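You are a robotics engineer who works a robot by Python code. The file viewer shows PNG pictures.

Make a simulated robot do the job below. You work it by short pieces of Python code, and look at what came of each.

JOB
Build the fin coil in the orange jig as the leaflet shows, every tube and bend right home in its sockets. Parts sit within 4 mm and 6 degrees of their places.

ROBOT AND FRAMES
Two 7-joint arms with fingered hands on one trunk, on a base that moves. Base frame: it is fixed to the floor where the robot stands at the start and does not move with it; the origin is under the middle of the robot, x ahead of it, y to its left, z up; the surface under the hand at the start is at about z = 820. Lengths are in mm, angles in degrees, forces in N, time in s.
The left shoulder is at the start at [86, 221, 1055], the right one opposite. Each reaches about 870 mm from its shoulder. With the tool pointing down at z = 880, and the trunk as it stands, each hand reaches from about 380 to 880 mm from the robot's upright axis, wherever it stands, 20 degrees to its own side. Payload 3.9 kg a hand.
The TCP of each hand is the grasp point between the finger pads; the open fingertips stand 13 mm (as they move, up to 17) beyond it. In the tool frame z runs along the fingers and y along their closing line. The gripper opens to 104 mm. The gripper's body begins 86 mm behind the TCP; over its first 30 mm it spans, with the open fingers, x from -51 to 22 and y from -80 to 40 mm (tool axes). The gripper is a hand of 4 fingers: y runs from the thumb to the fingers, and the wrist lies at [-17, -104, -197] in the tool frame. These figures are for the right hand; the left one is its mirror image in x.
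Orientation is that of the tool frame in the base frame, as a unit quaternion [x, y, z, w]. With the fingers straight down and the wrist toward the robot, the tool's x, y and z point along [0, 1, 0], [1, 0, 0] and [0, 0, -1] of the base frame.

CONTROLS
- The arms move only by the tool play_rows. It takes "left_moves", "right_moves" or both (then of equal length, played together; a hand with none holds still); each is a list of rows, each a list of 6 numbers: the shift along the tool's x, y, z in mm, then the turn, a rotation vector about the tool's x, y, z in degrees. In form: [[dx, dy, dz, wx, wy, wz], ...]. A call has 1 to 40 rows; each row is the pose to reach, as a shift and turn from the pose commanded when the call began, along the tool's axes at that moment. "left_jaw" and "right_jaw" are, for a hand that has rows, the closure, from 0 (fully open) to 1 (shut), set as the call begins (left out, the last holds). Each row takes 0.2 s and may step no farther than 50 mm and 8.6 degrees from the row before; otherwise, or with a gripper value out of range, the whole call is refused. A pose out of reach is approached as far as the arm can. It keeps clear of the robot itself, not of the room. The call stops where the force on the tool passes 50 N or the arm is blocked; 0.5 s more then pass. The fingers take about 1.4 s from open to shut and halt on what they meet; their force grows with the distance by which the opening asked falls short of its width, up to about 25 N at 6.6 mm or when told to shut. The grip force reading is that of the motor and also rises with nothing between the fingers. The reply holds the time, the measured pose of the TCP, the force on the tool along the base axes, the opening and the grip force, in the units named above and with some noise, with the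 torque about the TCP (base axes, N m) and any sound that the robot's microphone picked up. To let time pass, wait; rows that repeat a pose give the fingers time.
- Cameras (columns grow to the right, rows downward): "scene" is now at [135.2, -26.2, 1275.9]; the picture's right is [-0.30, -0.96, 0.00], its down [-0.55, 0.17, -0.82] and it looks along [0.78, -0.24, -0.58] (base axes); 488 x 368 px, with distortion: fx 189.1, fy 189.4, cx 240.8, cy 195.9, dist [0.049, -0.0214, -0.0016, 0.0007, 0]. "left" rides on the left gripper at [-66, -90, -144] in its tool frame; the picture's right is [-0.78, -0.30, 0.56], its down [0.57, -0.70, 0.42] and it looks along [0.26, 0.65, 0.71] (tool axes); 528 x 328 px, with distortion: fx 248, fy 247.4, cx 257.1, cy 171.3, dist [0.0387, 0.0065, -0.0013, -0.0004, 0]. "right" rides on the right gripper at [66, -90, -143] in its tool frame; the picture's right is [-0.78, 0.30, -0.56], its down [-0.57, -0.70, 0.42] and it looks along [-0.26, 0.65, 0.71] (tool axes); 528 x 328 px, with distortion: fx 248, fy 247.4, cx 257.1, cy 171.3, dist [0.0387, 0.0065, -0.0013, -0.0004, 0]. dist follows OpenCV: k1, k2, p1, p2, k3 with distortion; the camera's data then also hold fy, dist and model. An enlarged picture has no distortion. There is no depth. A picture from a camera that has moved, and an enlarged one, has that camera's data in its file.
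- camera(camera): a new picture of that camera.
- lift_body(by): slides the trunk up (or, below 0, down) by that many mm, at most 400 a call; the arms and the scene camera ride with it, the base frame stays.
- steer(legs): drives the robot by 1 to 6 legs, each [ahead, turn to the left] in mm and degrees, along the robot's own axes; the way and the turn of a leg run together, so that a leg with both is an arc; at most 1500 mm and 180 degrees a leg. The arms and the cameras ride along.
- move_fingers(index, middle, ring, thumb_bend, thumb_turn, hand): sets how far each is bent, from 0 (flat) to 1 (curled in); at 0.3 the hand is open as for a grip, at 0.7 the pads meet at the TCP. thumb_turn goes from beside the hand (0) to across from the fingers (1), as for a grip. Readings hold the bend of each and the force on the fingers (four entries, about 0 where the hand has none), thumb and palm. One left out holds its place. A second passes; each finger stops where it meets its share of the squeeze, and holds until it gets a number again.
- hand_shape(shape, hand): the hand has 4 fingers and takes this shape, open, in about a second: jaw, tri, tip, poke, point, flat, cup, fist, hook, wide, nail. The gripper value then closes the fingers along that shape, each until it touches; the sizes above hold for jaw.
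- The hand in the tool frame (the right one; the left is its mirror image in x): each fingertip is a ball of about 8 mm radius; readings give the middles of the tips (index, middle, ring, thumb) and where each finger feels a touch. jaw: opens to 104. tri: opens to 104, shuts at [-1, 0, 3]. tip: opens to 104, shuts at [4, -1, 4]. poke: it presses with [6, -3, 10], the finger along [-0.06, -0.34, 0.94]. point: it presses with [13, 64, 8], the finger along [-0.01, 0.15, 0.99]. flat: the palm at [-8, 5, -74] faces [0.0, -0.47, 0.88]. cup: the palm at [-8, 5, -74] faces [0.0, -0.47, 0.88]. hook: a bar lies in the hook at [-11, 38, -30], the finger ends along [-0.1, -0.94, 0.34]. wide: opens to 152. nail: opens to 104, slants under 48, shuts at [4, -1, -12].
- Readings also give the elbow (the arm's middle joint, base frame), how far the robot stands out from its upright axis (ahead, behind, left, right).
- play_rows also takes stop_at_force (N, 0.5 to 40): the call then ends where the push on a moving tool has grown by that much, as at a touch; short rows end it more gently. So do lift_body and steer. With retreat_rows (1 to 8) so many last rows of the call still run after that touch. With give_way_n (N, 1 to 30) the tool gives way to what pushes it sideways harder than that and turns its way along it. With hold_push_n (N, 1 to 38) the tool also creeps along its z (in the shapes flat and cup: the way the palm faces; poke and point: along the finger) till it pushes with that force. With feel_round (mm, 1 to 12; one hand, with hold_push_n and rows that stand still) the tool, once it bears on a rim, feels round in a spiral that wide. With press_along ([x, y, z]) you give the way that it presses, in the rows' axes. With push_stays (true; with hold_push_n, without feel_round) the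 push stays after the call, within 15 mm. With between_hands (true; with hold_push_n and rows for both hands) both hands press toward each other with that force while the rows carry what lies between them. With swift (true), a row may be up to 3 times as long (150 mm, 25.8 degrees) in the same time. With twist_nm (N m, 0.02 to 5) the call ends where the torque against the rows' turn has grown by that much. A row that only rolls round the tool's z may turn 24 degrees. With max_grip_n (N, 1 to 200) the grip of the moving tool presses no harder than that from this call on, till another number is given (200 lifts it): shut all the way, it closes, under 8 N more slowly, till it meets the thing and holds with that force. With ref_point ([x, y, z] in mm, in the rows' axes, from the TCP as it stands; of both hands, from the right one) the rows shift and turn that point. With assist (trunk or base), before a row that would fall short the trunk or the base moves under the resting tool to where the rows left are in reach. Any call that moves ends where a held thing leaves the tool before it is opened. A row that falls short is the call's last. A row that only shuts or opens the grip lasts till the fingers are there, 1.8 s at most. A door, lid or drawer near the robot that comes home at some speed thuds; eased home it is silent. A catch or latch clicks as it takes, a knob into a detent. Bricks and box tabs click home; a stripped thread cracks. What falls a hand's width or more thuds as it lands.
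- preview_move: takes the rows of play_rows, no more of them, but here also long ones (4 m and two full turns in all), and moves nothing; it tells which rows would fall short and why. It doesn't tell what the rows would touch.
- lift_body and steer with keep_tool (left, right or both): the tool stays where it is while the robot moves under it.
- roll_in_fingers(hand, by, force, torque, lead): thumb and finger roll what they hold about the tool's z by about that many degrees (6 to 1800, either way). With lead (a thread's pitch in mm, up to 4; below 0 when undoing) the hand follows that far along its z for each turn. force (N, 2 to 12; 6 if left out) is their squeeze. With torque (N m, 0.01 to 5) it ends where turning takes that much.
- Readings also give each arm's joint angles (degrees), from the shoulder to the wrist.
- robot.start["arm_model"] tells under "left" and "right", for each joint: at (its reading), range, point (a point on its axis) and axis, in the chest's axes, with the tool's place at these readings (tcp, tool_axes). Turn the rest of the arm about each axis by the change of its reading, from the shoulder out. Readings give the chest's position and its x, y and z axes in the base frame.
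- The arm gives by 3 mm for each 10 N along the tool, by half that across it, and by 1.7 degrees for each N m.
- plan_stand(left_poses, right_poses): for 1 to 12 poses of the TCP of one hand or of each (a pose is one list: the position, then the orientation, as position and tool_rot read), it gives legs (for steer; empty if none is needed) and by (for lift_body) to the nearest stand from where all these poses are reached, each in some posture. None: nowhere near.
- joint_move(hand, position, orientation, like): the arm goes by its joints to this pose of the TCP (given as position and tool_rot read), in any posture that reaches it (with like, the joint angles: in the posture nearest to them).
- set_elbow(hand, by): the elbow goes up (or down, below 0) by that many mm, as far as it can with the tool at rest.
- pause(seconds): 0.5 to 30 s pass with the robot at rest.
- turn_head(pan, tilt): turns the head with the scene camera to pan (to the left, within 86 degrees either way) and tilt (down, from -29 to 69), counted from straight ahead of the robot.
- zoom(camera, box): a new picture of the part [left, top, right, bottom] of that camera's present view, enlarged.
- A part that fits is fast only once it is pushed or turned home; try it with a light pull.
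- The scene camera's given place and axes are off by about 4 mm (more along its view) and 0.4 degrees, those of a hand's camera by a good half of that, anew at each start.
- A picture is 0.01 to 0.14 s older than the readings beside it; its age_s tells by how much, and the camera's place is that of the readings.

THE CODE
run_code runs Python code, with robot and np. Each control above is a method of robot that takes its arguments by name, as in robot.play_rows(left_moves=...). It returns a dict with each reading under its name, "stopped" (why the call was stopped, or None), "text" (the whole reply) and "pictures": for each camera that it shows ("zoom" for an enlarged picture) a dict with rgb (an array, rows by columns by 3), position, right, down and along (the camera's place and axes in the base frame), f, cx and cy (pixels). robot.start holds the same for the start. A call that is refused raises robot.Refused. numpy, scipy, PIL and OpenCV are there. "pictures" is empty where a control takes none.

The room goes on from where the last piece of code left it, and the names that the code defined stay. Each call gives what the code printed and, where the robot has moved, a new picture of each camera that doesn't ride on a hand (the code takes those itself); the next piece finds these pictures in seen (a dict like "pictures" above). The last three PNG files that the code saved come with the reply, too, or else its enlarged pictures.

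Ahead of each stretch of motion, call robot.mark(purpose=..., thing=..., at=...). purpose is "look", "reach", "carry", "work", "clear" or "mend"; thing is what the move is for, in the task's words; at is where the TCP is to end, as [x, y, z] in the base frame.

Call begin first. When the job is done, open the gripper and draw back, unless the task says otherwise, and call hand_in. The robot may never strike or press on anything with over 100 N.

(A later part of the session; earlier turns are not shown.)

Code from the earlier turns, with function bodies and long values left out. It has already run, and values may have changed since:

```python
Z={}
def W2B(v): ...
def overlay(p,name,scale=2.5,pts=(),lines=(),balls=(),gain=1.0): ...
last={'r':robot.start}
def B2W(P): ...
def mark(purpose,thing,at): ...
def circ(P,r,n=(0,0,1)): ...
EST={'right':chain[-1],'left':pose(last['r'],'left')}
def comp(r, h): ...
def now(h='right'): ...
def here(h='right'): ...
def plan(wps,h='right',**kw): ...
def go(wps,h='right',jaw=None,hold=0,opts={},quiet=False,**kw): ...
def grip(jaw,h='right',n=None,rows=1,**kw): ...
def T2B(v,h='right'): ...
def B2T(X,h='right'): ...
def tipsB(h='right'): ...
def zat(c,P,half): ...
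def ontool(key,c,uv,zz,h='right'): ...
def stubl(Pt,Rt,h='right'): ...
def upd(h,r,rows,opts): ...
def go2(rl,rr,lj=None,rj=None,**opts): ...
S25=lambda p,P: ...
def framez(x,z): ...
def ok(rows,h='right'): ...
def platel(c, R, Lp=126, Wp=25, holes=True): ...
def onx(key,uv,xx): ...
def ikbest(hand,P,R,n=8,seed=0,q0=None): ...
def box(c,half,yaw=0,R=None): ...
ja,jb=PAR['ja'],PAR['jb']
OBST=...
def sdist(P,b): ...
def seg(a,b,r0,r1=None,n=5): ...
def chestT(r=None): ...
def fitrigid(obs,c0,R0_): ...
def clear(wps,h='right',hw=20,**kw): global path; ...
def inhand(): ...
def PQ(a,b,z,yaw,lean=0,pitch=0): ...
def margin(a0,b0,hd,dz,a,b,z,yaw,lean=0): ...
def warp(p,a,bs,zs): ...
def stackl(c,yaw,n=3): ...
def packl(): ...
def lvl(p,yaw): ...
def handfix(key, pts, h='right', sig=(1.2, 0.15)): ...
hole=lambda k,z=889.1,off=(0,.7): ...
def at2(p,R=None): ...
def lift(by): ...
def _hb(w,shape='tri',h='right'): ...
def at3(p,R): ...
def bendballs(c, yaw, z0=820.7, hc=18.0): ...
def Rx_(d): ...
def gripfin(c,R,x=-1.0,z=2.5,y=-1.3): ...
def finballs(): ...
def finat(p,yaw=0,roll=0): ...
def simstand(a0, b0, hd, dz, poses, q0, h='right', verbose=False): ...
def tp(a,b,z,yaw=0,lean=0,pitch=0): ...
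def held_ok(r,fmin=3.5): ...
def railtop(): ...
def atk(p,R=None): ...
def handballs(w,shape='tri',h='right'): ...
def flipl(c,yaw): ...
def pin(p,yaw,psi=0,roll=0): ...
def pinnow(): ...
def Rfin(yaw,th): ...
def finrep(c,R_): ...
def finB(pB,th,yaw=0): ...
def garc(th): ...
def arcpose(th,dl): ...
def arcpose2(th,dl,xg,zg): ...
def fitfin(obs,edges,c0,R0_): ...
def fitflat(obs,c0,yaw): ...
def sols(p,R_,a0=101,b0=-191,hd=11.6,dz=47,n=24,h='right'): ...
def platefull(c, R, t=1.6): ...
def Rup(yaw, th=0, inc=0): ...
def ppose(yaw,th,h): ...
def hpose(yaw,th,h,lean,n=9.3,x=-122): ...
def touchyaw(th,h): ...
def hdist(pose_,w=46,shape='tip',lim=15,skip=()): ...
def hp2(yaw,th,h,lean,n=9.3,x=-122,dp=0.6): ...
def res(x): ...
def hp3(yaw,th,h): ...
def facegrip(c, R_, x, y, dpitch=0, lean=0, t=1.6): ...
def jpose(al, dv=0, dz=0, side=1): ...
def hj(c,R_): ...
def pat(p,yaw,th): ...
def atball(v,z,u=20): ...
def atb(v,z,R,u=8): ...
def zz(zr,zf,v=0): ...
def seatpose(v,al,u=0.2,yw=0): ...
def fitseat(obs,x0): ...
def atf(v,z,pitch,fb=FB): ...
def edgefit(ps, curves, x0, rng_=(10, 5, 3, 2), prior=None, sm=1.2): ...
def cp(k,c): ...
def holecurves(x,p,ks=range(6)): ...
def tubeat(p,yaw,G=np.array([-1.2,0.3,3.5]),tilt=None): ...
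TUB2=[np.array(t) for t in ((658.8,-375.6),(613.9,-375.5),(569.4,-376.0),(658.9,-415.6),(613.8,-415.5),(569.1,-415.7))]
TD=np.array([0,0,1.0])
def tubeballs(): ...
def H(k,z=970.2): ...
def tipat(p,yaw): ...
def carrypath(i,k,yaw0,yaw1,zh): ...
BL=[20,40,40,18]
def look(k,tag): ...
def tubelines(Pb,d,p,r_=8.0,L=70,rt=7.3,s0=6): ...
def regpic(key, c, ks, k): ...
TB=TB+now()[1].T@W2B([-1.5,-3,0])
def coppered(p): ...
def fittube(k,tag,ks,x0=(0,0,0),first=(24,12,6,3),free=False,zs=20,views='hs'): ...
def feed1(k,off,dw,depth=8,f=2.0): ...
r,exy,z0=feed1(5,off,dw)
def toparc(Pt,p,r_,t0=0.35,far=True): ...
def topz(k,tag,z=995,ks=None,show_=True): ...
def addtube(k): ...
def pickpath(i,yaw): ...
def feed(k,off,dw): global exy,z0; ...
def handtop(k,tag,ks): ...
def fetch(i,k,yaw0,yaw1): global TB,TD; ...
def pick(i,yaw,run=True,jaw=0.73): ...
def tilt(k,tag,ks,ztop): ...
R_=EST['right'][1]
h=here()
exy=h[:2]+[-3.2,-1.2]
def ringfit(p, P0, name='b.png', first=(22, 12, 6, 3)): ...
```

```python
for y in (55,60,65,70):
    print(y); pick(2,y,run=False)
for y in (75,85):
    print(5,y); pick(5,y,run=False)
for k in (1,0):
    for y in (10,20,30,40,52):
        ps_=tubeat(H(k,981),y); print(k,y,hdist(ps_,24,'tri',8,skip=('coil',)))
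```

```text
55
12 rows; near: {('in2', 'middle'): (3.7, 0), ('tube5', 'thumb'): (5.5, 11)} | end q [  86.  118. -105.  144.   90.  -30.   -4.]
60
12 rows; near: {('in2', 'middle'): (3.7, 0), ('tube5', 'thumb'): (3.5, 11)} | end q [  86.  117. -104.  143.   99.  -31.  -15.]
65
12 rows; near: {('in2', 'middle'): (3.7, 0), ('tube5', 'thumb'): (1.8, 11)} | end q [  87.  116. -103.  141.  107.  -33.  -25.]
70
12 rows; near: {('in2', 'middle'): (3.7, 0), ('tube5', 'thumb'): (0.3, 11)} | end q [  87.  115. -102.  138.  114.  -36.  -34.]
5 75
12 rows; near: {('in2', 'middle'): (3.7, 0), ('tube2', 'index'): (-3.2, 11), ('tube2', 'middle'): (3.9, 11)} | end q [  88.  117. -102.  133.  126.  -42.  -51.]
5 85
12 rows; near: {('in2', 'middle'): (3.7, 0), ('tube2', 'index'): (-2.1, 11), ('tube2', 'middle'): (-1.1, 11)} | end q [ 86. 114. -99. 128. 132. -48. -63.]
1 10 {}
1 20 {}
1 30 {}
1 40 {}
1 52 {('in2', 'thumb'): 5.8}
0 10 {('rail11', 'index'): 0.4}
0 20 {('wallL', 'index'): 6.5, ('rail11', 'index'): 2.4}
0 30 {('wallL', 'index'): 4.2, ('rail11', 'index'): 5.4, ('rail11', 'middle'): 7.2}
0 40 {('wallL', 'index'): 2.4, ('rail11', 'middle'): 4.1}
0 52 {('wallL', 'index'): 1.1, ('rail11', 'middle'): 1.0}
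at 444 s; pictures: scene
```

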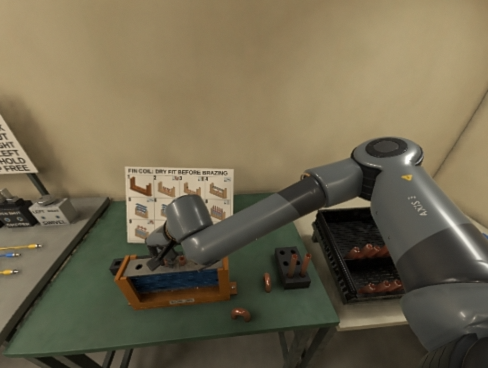

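```python
def fetch(i,k,yaw0,yaw1,jaw=0.73):
    global TB,TD,TOPZ
    r=pick(i,yaw0,jaw=jaw)
    if r is None or r['stopped']: return False
    r=grip(1.0,n=16,rows=3)
    t=r['right_touch']
    if t is None or any(t[j] is None for j in (0,1,3)) or not 3.5<r['right_width']<11: print('bad grip'); return False
    OBST.pop('tube%d'%i); TB=np.array([-1.0,-1.5,127.6-(954.2-here()[2])]); TD=np.array([0,0,1.]); TOPZ=957.5-here()[2]
    w=carrypath(i,k,yaw0,yaw1,977)
    if not clear(w,hw=14,held=tubeballs(),v=240,w=40,lim=5,blend=BL,skip=('rack',)): return False
    mark('carry','copper tube',tipat(H(k,861),yaw1)[0])
    r=go(w,v=240,w=40,blend=BL)
    if r['stopped']: return False
    tag='t%d'%k; sg=1 if k>0 else -1
    Z[tag+'h']=zat('right',W2B(H(k,975)+[0,10*sg,0]),70); Z[tag+'s']=zat('scene',W2B(H(k,990)+[0,8*sg,0]),19); Z[tag+'r']=zat('right',T2B([0,0,-5]),45)
    return True
mark('clear','copper tube',here()+[0,0,40])
r=grip(0.76,rows=1)
if fetch(2,1,57,45,jaw=0.76):
    off,dw,tb,td=fittube(1,'t1',(0,),first=(30,16,8,3),zs=1.0)
    ph,xh,eh=regpic('t1h','right',(0,),1); p=dict(cp('t1r','right')); p['position']=p['position']-W2B([xh[0],xh[1],0])
    xr,e=ringfit(p,W2B(H(1,B2W(now()[0])[2]+TOPZ+0.5)),'c.png',first=(40,20,8,3)); print('top-hole',xr,e)
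```

```text
t 446.0 stop None | est [563.91 -24.06 983.64] meas [563.69 -23.71 984.2 ] rot [ -0.04  -0.42 -52.09] | F [0.15 0.14 1.14] T [-0.01 -0.01 -0.02] | w 28.2 ff [0.2, 0.0, 0.1, 0.0, 0.3, 0.0]
   tips [[9.2, 22.1, 4.4], [-10.9, 19.8, 3.4], [-30.3, -7.0, -54.5], [0.3, -21.2, 1.5]] touch [[13.3, 22.2, 13.6], None, None, None] q [92.7, 51.1, -93.1, 125.2, 53.7, -51.4, 69.4] elbow [ 510.96 -456.46 1263.1 ] chest z 1190.2
   >> stops so far: 1
12 rows; near: {('in2', 'middle'): (3.4, 0), ('tube5', 'thumb'): (4.7, 11)} | end q [  86.  118. -104.  144.   94.  -30.   -8.]
t 446.7 stop stopped in row 1 (right hand): the held thing left the tool; the commanded pose is now the measured one | est [564.18 -23.87 984.29] meas [564.46 -23.49 984.  ] rot [ -0.25  -0.36 -52.1 ] | F [ 0.01 -1.14  1.4 ] T [ 0.01 -0.04 -0.01] | w 24.7 ff [1.1, 0.0, 0.1, 0.0, 0.0, 0.1]
   tips [[9.0, 21.4, 4.2], [-11.6, 21.0, 4.3], [-30.3, -7.0, -54.5], [0.1, -23.4, 2.7]] touch [[13.3, 21.0, 12.9], None, None, None] q [92.4, 51.1, -93.0, 125.1, 53.4, -51.5, 69.4] elbow [ 512.13 -458.42 1261.7 ] chest z 1191.5
   >> stops so far: 1
   >> stopped in row 1 (right hand): the held thing left the tool; the commanded pose is now the measured one
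off [   4.05 -351.9   -31.08]
Traceback (most recent call last):
  File "code265", line 3, in fetch
    r=pick(i,yaw0,jaw=jaw)
  File "code258", line 7, in pick
    if np.linalg.norm(d[:2])>1.5 or abs(d[2])>1.8: r=go([w[-1]],v=30)
                                                     ~~^^^^^^^^^^^^^^
  File "code27", line 43, in go
    return play(h,rows,jaw,quiet,**opts)
  File "code27", line 22, in play
    r=keep(robot.play_rows(**a,**opts)); P,R=EST[h]; Pm,Rm=pose(r,h); Pm=Pm-comp(r,h)
           ~~~~~~~~~~~~~~~^^^^^^^^^^^^
Refused: the rows must be a list of 1 to 40 entries
at 447 s; pictures: scene
```

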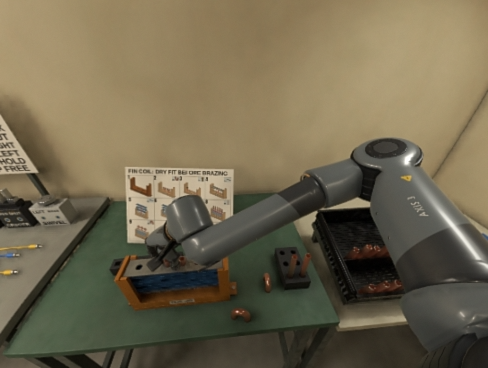

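```python
def pick(i,yaw,run=True,jaw=0.73):
    w=pickpath(i,yaw); bl=[14,40,18]; okk=clear(w,hw=22,v=243,w=40,lim=6,skip=('tube%d'%i,),blend=bl)
    if not(okk and run): return
    mark('reach','copper tube',w[-1][0])
    r=go(w,jaw=jaw,v=243,w=40,blend=bl)
    if r['stopped']: return r
    d=w[-1][0]-here(); print('off',d)
    if np.linalg.norm(d)>8: r['stopped']='short'; return r
    if np.linalg.norm(d[:2])>1.5 or abs(d[2])>1.8: r=go([w[-1]],v=30)
    return r
def measure(k,ks):
    tag='t%d'%k
    off,dw,tb,td=fittube(k,tag,ks,first=(30,16,8,3),zs=1.0)
    ph,xh,eh=regpic(tag+'h','right',ks,k); p=dict(cp(tag+'r','right')); p['position']=p['position']-W2B([xh[0],xh[1],0])
    xr,e=ringfit(p,W2B(H(k,B2W(now()[0])[2]+TOPZ+0.5)),'c.png',first=(40,20,8,3)); print('top-hole',xr,e)
    return off,dw,xr
if fetch(2,1,57,45,jaw=None):
    off,dw,xr=measure(1,(0,))
```

```text
12 rows; near: {('in2', 'middle'): (3.7, 0), ('tube5', 'thumb'): (4.7, 11)} | end q [  85.  118. -104.  144.   94.  -30.   -8.]
t 451.0 stop None | est [ 568.54 -375.6   953.04] meas [ 568.12 -375.82  953.8 ] rot [  0.07  -0.12 -56.92] | F [-0.04 -0.22  1.4 ] T [-0.01 -0.01 -0.02] | w 25.3 ff [0.0, 0.0, 0.1, 0.0, 0.0, 0.1]
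   tips [[9.0, 21.4, 4.2], [-11.6, 21.0, 4.3], [-30.3, -7.0, -54.5], [0.2, -20.9, 3.3]] touch None q [-6.3, 35.4, 13.1, 140.2, 62.5, -94.9, -16.7] elbow [ 245.75 -567.19  956.  ] chest z 1189.0
   >> stops so far: 1
off [-0.31 -0.   -0.24]
t 452.9 stop None | est [ 568.77 -375.45  953.12] meas [ 568.25 -375.58  953.9 ] rot [  0.1   -0.17 -56.88] | F [ 0.12  0.11 -0.09] T [ 0.    0.03 -0.01] | w 8.0 ff [8.0, 4.8, 0.1, 0.0, 11.1, 0.0]
   tips [[7.6, 10.6, 3.7], [-10.8, 8.3, 4.3], [-30.0, -6.6, -61.7], [0.2, -13.1, 2.2]] touch [[5.3, 7.1, 3.9], [-5.6, 4.1, 2.9], None, [-0.1, -6.9, 1.2]] q [-6.3, 35.4, 13.1, 140.2, 62.5, -94.9, -16.7] elbow [ 245.75 -567.19  956.  ] chest z 1189.0
   >> stops so far: 1
14 rows; near: {} | end q [ 67.  22. -46. 114.  47. -98.  50.]
t 456.1 stop None | est [ 568.63   17.23 1103.91] meas [ 568.68   17.18 1105.2 ] rot [  0.05   0.06 -45.02] | F [-0.15  0.89 -1.  ] T [-0.02  0.02 -0.02] | w 6.8 ff [10.0, 7.0, 0.0, 0.0, 13.8, 0.0]
   tips [[8.1, 11.8, 4.3], [-11.2, 8.1, 3.9], [-29.2, -4.9, -63.8], [0.2, -13.1, 2.2]] touch [[5.2, 7.7, 4.8], [-6.9, 5.0, 4.0], None, [1.0, -7.6, 1.6]] q [70.6, 27.5, -49.8, 115.2, 51.7, -93.1, 54.3] elbow [ 516.23 -381.94 1138.9 ] chest z 1191.0
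   >> stops so far: 1
reg [0.39 0.06 8.18] 0.27 [-0.2   0.22  8.47] 0.22
fit [-1.72 -1.89 -0.6   0.08  1.84  7.89  7.93] 0.27 tip-hole [-1.89 -2.19  6.6 ] dir [-1.33 -1.8 ] tool [ -1.12  -4.06 127.12]
top-hole [1.2  2.43 6.62] 0.2698139439189863
at 456 s; pictures: scene, b.png, a.png, c.png
```

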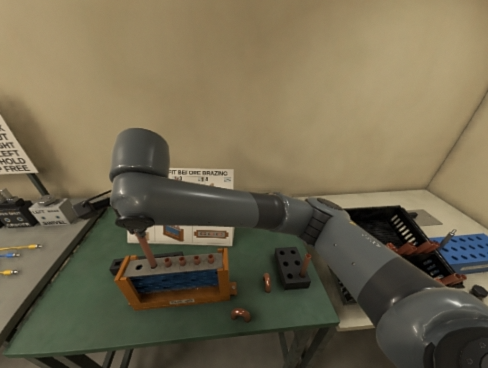

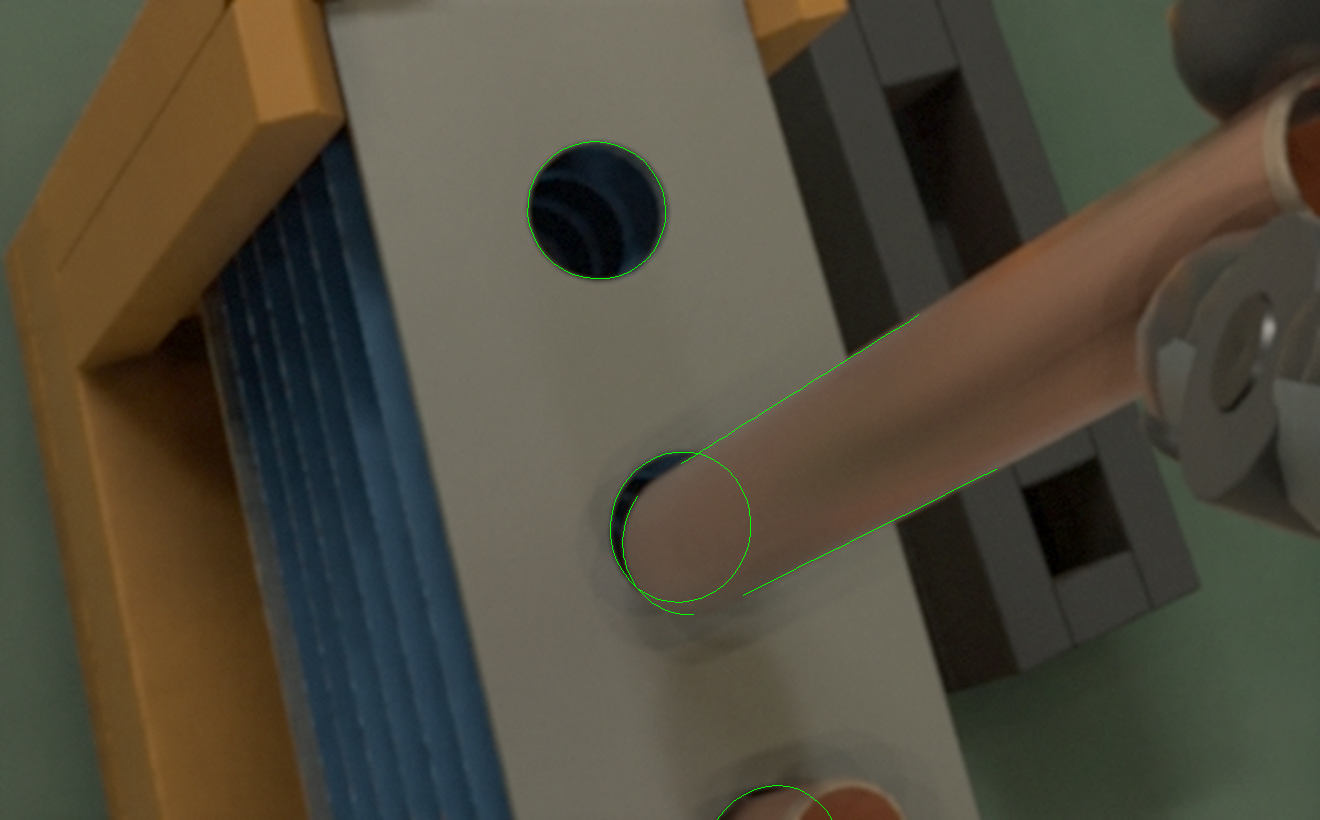

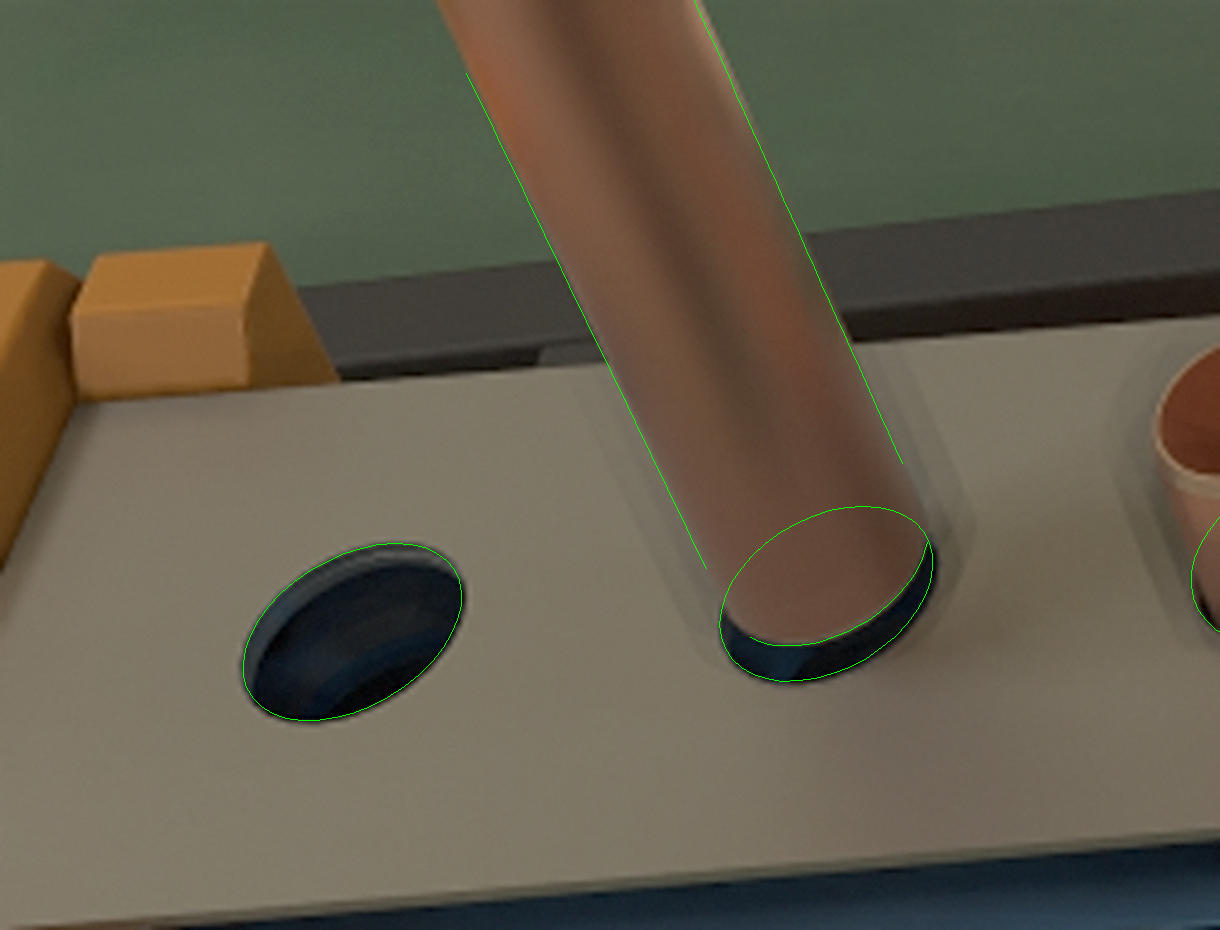

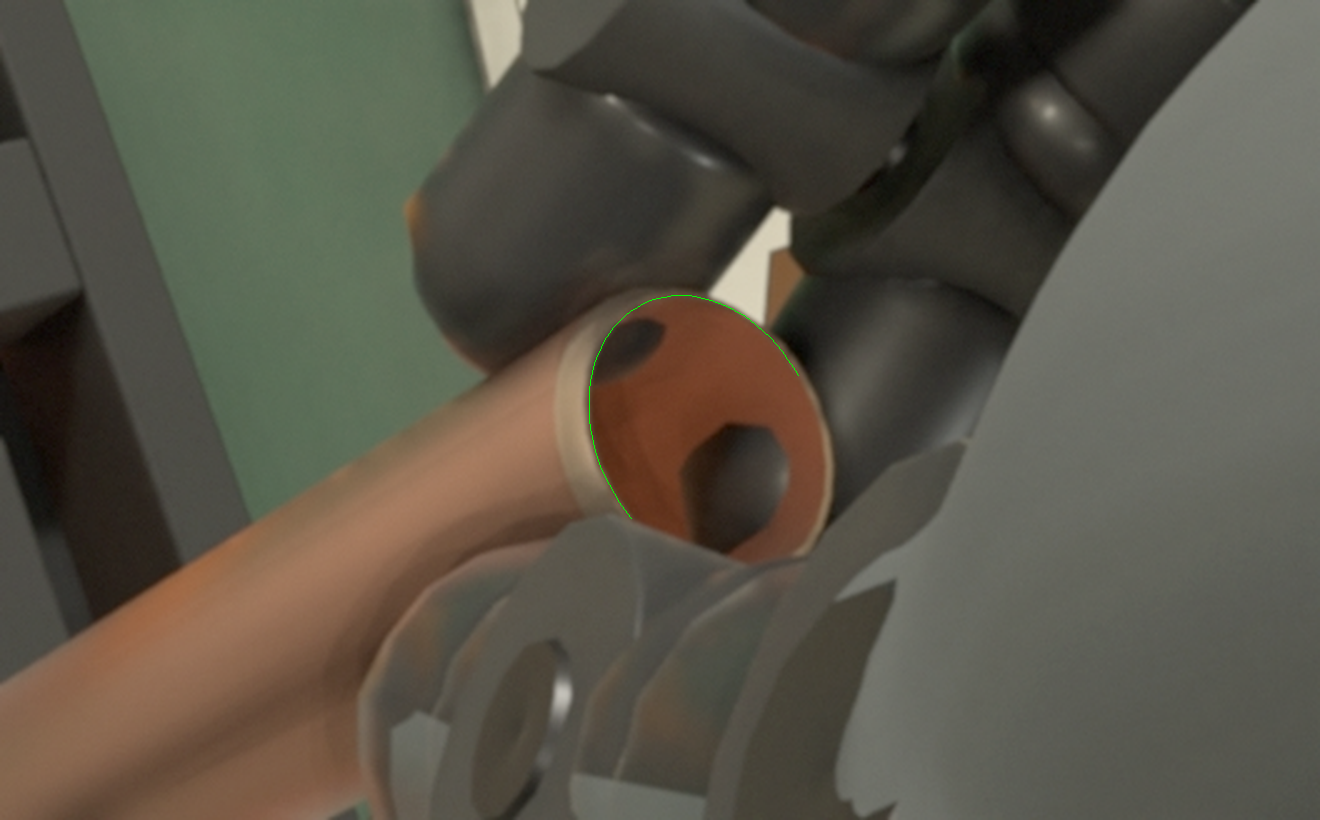

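```python
R_=EST['right'][1]; h=here()
rows=plan([(h+[0,0,-120],R_)],'right',v=200); pv=robot.preview_move(right_moves=rows); print(pv['text'])
```

```text
every row is in reach
right fingertips at the last pose, as now bent (base frame): [[557.0, -125.0, 980.0], [563.0, -143.0, 980.0], [561.0, -166.0, 1048.0], [539.0, -144.0, 982.0]]
at 456 s; pictures: scene
```

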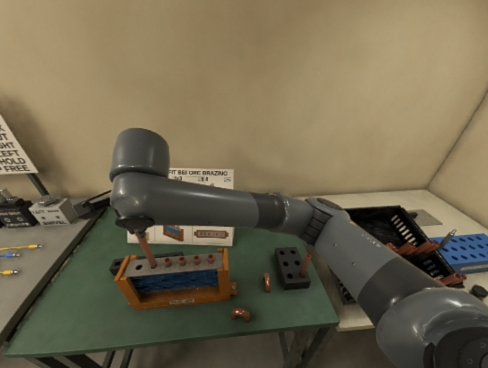

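```python
def feed(k,off,dw,xr,end=112):
    global exy,z0
    h0=here(); r,exy,z0=feed1(k,off,dw,depth=7); print('depth',round(z0-here()[2],1),'exy',exy,h0[:2]-xr[:2])
    if r['stopped']: return False
    exy=h0[:2]-xr[:2]*0.9; R_=EST['right'][1]
    mark('work','copper tube',np.r_[exy,z0-109])
    r=go([(np.r_[exy,z0-22],R_),(np.r_[exy,z0-end],R_)],v=25,opts=dict(stop_at_force=10)); d=z0-B2W(now()[0])[2]; print('depth',round(d,1))
    return d>106
print(feed(1,off,dw,xr,end=112.5)); handtop(1,'ht1',(0,))
```

```text
t 457.5 stop None | est [ 569.9    19.47 1090.23] meas [ 568.77   20.53 1091.2 ] rot [  0.05   0.06 -45.05] | F [ 1.01  1.22 -1.1 ] T [-0.02 -0.02 -0.01] | w 6.8 ff [10.0, 7.0, 0.0, 0.0, 13.8, 0.1]
   tips [[8.1, 11.8, 4.3], [-11.2, 8.1, 3.9], [-29.2, -4.9, -63.8], [0.2, -13.1, 2.2]] touch [[4.4, 8.0, 3.7], [-6.2, 4.4, 4.4], None, [0.8, -6.5, 1.9]] q [69.3, 27.4, -51.2, 115.1, 50.0, -91.8, 54.3] elbow [ 513.87 -385.72 1135.7 ] chest z 1190.9
   >> stops so far: 1
depth 6.8 exy [567.65  15.54] [567.43  14.8 ]
t 462.3 stop None | est [567.08  15.26 986.8 ] meas [565.8   15.22 987.3 ] rot [ -0.06   0.12 -45.07] | F [1.59 0.24 4.1 ] T [ 0.02 -0.06  0.  ] | w 5.4 ff [11.2, 8.1, 0.0, 0.0, 13.8, 0.0]
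   tips [[8.6, 10.9, 4.0], [-11.0, 6.7, 4.2], [-29.2, -4.9, -63.8], [0.2, -13.1, 2.2]] touch [[5.4, 7.1, 4.0], [-7.4, 4.9, 5.9], None, [0.2, -6.8, 3.4]] q [59.0, 28.6, -60.7, 116.0, 37.9, -82.7, 55.3] elbow [ 492.52 -408.05 1082.9 ] chest z 1192.3
   >> stops so far: 1
depth 110.5
True
[ 0.63 -0.55  8.27] 0.15040453006546733
at 462 s; pictures: scene, b.png
```

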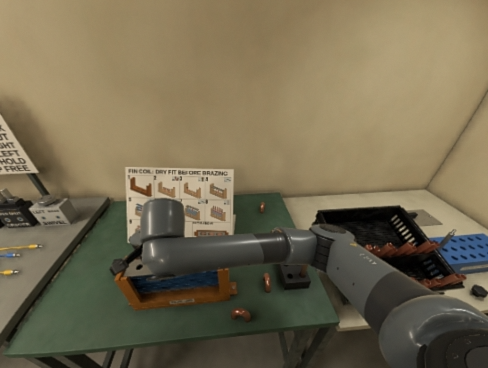

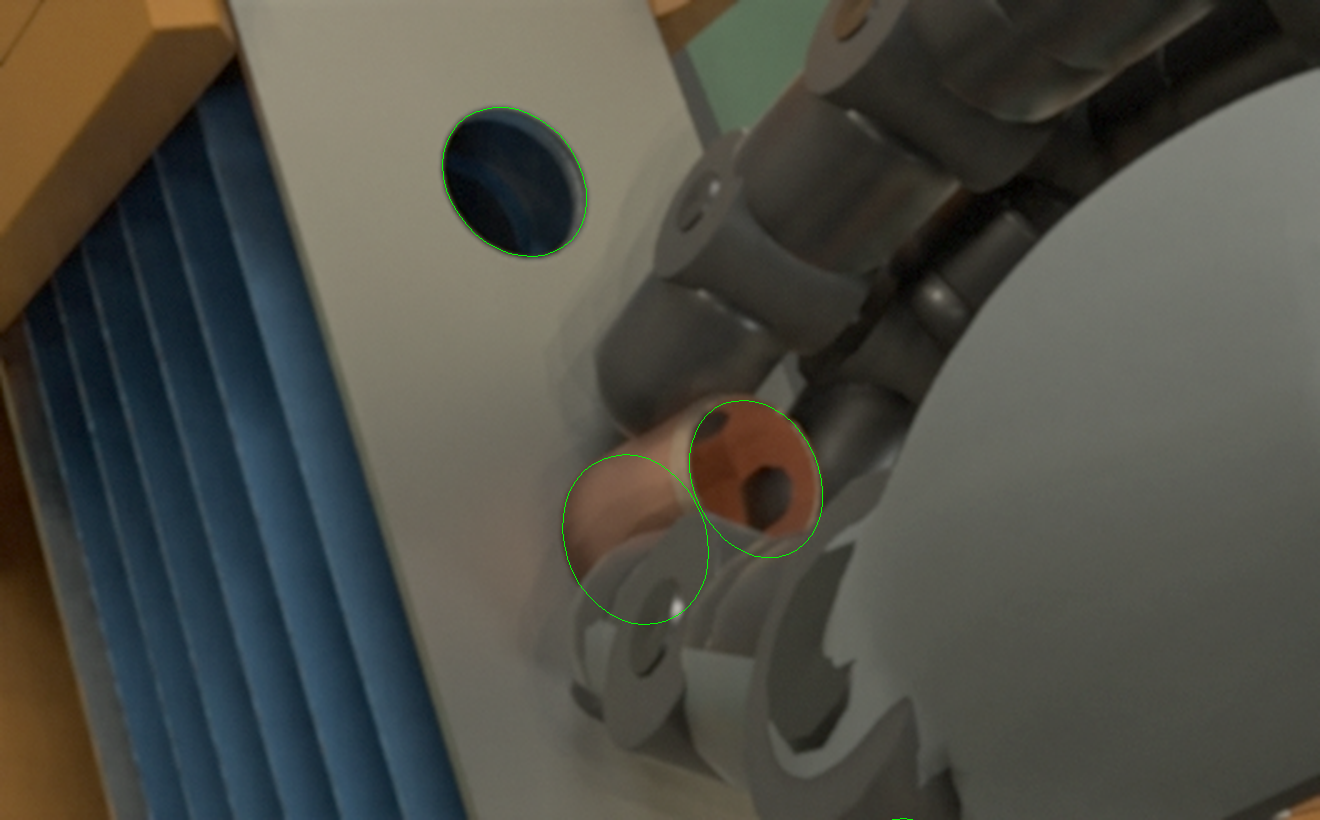

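```python
addtube(1)
print([ (j['range']) for j in robot.start['arm_model']['right']['joints']] if isinstance(robot.start['arm_model']['right'],dict) and 'joints' in robot.start['arm_model']['right'] else robot.start['arm_model']['right'])
for y in (45,55,65,80):
    print(y); pick(5,y,run=False)
q0=last['r']['right_joint angles']
for y in (55,70):
    w=pickpath(5,y); t=TUB2[5]
    w2=[(w[-1][0]+[0,0,58],w[-1][1]),tipat((t[0],t[1]+45,960),y-3),tipat((ja,-225,1006),(y+30)/2),tipat(H(0,1003),30),tipat(H(0,861),30)]
    simstand(101,-191,11.6,145,w+w2,q0,verbose=True); print()
```

```text
{'at': [82.55, 79.08, -50.27, 119.81, 80.46, -87.26, 60.44], 'range': [[-66.0, 170.0], [-23.0, 147.0], [-147.0, 147.0], [2.0, 144.0], [-164.0, 164.0], [-115.0, 115.0], [-172.0, 172.0]], 'point': [[69.8, -153.6, 0.1], [90.2, -217.8, 17.2], [130.7, -292.5, 34.7], [247.8, -451.6, 88.0], [317.2, -371.6, 127.6], [458.0, -200.8, 219.9], [491.1, -200.9, 176.0]], 'axis': [[-0.0001, -0.9553, 0.2955], [-0.1296, -0.293, -0.9473], [0.4671, -0.8607, 0.2024], [-0.4594, -0.0407, 0.8873], [0.4233, 0.8682, 0.259], [0.6939, -0.4945, 0.5235], [0.6021, -0.0003, -0.7984]], 'slides': [False, False, False, False, False, False, False], 'tcp': [562.5, -184.1, 23.4], 'tool_axes': [[0.0013, 1.0, 0.0006], [1.0, -0.0013, 0.0004], [0.0004, 0.0006, -1.0]]}
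45
13 rows; near: {('in1', 'thumb'): (4.8, 0)} | end q [-28.  68.  21. 141.  74. -62.  -0.]
right 13 right hand would fall short: row 8, 9, 10, 11 (row 8: joint 4, 6 at its end (1 is at the shoulder); short by 6.0 mm and 0.0 degrees; another posture of the arm reaches the last pose; with assist the robot looks for a place from which the rows are in reach)
55
13 rows; near: {('in1', 'thumb'): (4.8, 0)} | end q [-27.  71.  22. 138.  84. -62. -13.]
65
13 rows; near: {('in1', 'thumb'): (4.8, 0)} | end q [-25.  74.  22. 134.  94. -63. -26.]
80
13 rows; near: {('in1', 'thumb'): (4.8, 0)} | end q [-19.  79.  18. 128. 107. -67. -43.]
[ 567.   15. 1024.] 0.0 26 [ 71.  35. -65. 118.  48. -79.  61.] [ 516. -414. 1145.]
[ 567. -286. 1020.] 51.9 0 [ 32. 108. -32. 144.  84. -40.  26.] [ 307. -657. 1283.]
[ 568. -415.  989.] 0.0 3 [ 41. 128. -52. 141. 127. -28. -28.] [ 238. -639. 1349.]
[ 568. -415.  953.] 0.0 3 [ 37. 124. -55. 141. 118. -23. -25.] [ 255. -645. 1336.]
[ 568. -415. 1011.] 0.0 3 [ 48. 129. -55. 141. 129. -32. -28.] [ 226. -640. 1347.]
[ 569. -369. 1087.] 0.0 1 [ 56. 128. -45. 143. 127. -41.  -9.] [ 222. -642. 1345.]
[ 567. -223. 1133.] 0.0 0 [ 54.  85. -28. 144.  86. -73.  45.] [ 394. -628. 1231.]
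[ 569.   55. 1130.] 0.0 26 [ 92.  29. -65. 107.  62. -89.  77.] [ 520. -353. 1247.]
[569.  55. 988.] 0.0 35 [ 83.  28. -80. 109.  47. -78.  85.] [ 522. -361. 1188.]

[ 567.   15. 1024.] 0.0 26 [ 71.  35. -65. 118.  48. -79.  61.] [ 516. -414. 1145.]
[ 567. -286. 1020.] 0.0 1 [ 37. 105. -34. 143. 102. -42.  -1.] [ 318. -656. 1274.]
[ 568. -416.  989.] 0.0 11 [ 40. 123. -49. 133. 140. -39. -51.] [ 256. -645. 1335.]
[ 568. -416.  953.] 0.0 11 [ 39. 119. -53. 133. 134. -35. -50.] [ 270. -651. 1320.]
[ 568. -416. 1011.] 0.0 10 [ 49. 124. -54. 134. 140. -43. -49.] [ 246. -647. 1334.]
[ 569. -369. 1087.] 0.0 8 [ 57. 123. -46. 136. 137. -49. -30.] [ 244. -648. 1332.]
[ 567. -223. 1133.] 0.0 2 [ 58.  90. -32. 142.  93. -67.  35.] [ 382. -632. 1251.]
[ 569.   55. 1130.] 0.0 27 [ 94.  30. -66. 108.  63. -88.  78.] [ 519. -354. 1253.]
[569.  55. 988.] 0.0 35 [ 84.  28. -81. 109.  48. -77.  85.] [ 522. -361. 1193.]
at 462 s; pictures: scene
```

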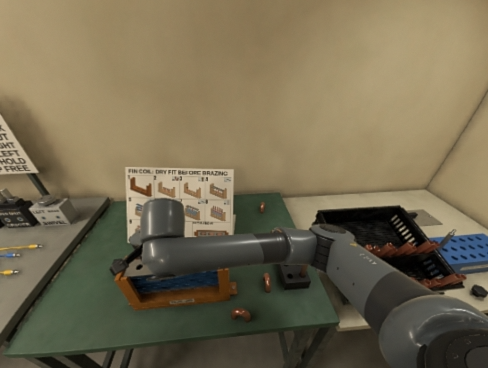

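```python
def pickpath(i,yaw):
    t=TUB2[i]; h=here(); g=tubeat((t[0],t[1],949.3),yaw); R0_=EST['right'][1]
    return [(np.r_[h[:2],1024],R0_),tubeat((598,-265,1018),yaw-5),(g[0]+[0,0,36],g[1]),g]
def carrypath(i,k,yaw0,yaw1,zh):
    h=here(); R0_=EST['right'][1]; t=TUB2[i]
    return [(h+[0,0,58],R0_),tipat((t[0]+14,t[1]+45,960),yaw0-1),tipat((592,-225,1008),yaw0-12),tipat(H(k,1006)+[0,-6,0],yaw1),tipat(H(k,zh),yaw1)]
mark('clear','copper tube',here()+[0,0,40])
r=grip(0.74,rows=1)
if fetch(5,0,72,30,jaw=None):
    ph=cp('t0h','right'); overlay(ph,'b.png',2.5,gain=1.4,lines=[circ(W2B(H(j)),8.3) for j in range(6)]+[circ(W2B(H(1,990.8)),6.8)])
    ps=cp('t0s','scene'); overlay(ps,'a.png',2.5,gain=1.4,lines=[circ(W2B(H(j)),8.3) for j in range(6)]+[circ(W2B(H(1,990.8)),6.8)])
```

```text
t 464.1 stop None | est [566.65  15.23 986.07] meas [565.87  15.35 987.1 ] rot [ -0.01   0.15 -45.1 ] | F [0.48 0.2  0.42] T [ 0.01 -0.01  0.  ] | w 27.3 ff [0.1, 0.0, 0.0, 0.0, 0.0, 0.0]
   tips [[9.0, 21.0, 3.9], [-10.7, 21.1, 3.8], [-30.0, -7.7, -55.0], [-1.1, -23.2, 2.6]] touch None q [59.1, 28.6, -60.7, 116.0, 38.2, -82.9, 55.3] elbow [ 494.42 -407.41 1079.4 ] chest z 1191.6
   >> stops so far: 1
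13 rows; near: {('in1', 'thumb'): (5.0, 0)} | end q [-24.  78.  22. 132. 101. -64. -34.]
t 467.2 stop None | est [ 567.84 -415.43  952.6 ] meas [ 568.82 -414.8   953.  ] rot [  0.11   0.01 -71.96] | F [-0.27  0.23  0.  ] T [-0.01  0.02  0.01] | w 27.4 ff [0.0, 0.1, 0.1, 0.0, 0.0, 0.1]
   tips [[9.0, 21.0, 3.9], [-10.7, 21.1, 3.8], [-29.8, -6.5, -53.5], [-1.1, -23.2, 2.6]] touch None q [-19.9, 72.0, 19.7, 131.8, 97.4, -69.2, -33.1] elbow [ 238.66 -674.34 1115.8 ] chest z 1191.7
   >> stops so far: 1
off [ 0.02 -0.19  0.2 ]
t 468.9 stop None | est [ 567.89 -415.26  952.37] meas [ 568.98 -414.65  952.7 ] rot [  0.18   0.02 -71.92] | F [-0.34  0.22  0.29] T [-0.01 -0.03 -0.01] | w 8.1 ff [8.4, 7.0, 0.0, 0.0, 14.0, 0.1]
   tips [[7.9, 11.7, 3.6], [-11.2, 8.8, 2.9], [-29.7, -7.1, -60.0], [0.1, -13.6, 2.0]] touch [[4.4, 6.9, 3.8], [-7.1, 6.5, 4.3], None, [-0.2, -6.9, 2.7]] q [-19.9, 72.0, 19.7, 131.8, 97.3, -69.2, -33.1] elbow [ 238.66 -674.34 1115.8 ] chest z 1191.6
   >> stops so far: 1
15 rows; near: {} | end q [ 88.  28. -65. 109.  57. -89.  78.]
t 472.4 stop None | est [ 568.28   54.43 1102.59] meas [ 566.95   53.16 1101.8 ] rot [  0.06   0.02 -30.11] | F [-0.35 -0.62 -0.5 ] T [-0.    0.01  0.03] | w 7.9 ff [8.9, 8.0, 0.0, 0.0, 13.5, 0.1]
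   tips [[7.9, 11.7, 3.6], [-11.2, 8.8, 2.9], [-29.5, -4.4, -64.4], [0.1, -13.6, 2.0]] touch [[4.4, 7.2, 3.6], [-6.8, 5.7, 4.7], None, [0.2, -6.8, 2.2]] q [85.6, 27.2, -63.6, 108.6, 55.5, -90.5, 76.2] elbow [ 522.53 -353.45 1211.2 ] chest z 1195.1
   >> stops so far: 1
at 472 s; pictures: scene, b.png, a.png
```

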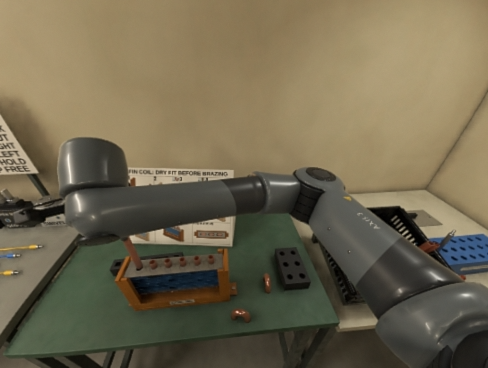

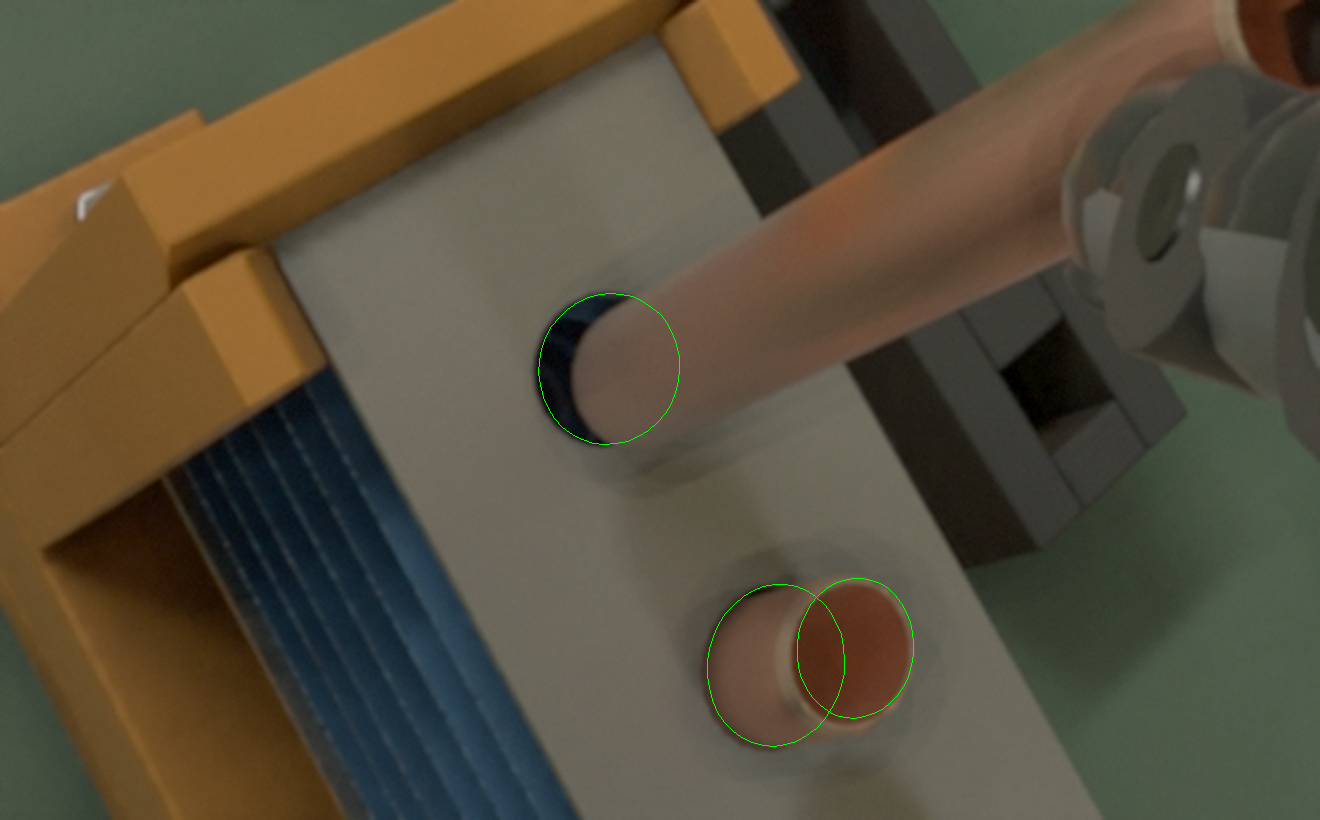

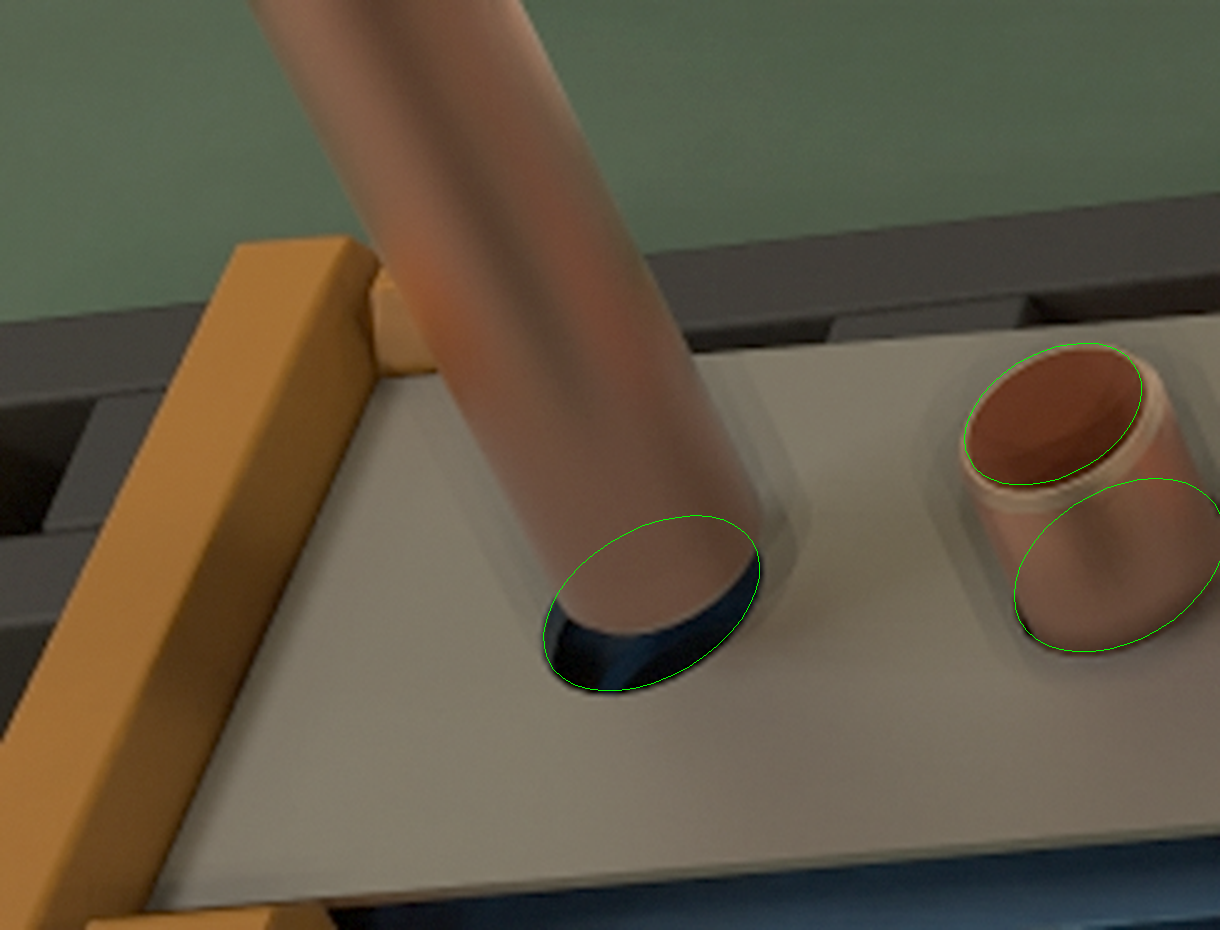

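```python
_regpic=regpic
def regpic(key,c,ks,k):
    if len(ks): return _regpic(key,c,ks,k)
    p=cp(key,c); rr=8.22 if c=='right' else 8.47; tt=np.linspace(-1.25,1.25,30)
    v=W2B(H(k))-p['position']; e=np.cross([0,0,1.],v); e/=np.linalg.norm(e); f=np.cross(e,[0,0,1.]); f*=np.sign(f@v)
    x,e_=edgefit([p],lambda x,p:[[W2B(H(k)+[x[0],x[1],0])+rr*(np.sin(t)*e-np.cos(t)*f) for t in tt]],[0,0],(5,4,3),prior=(5,5))
    p=dict(p); p['position']=p['position']-W2B([x[0],x[1],0]); return p,x,e_
off,dw,xr=measure(0,())
```

```text
reg [-0.53  0.21] 0.25 [-0.08 -0.06] 0.02
fit [ 0.59 -1.2  -0.54  0.65  0.47  7.95  7.92] 0.28 tip-hole [ 0.56 -2.37  6.07] dir [-0.53 -0.77] tool [ -2.34  -1.59 126.32]
top-hole [ 2.81 -0.33  6.75] 0.2596992027797092
at 472 s; pictures: b.png, a.png, c.png
```

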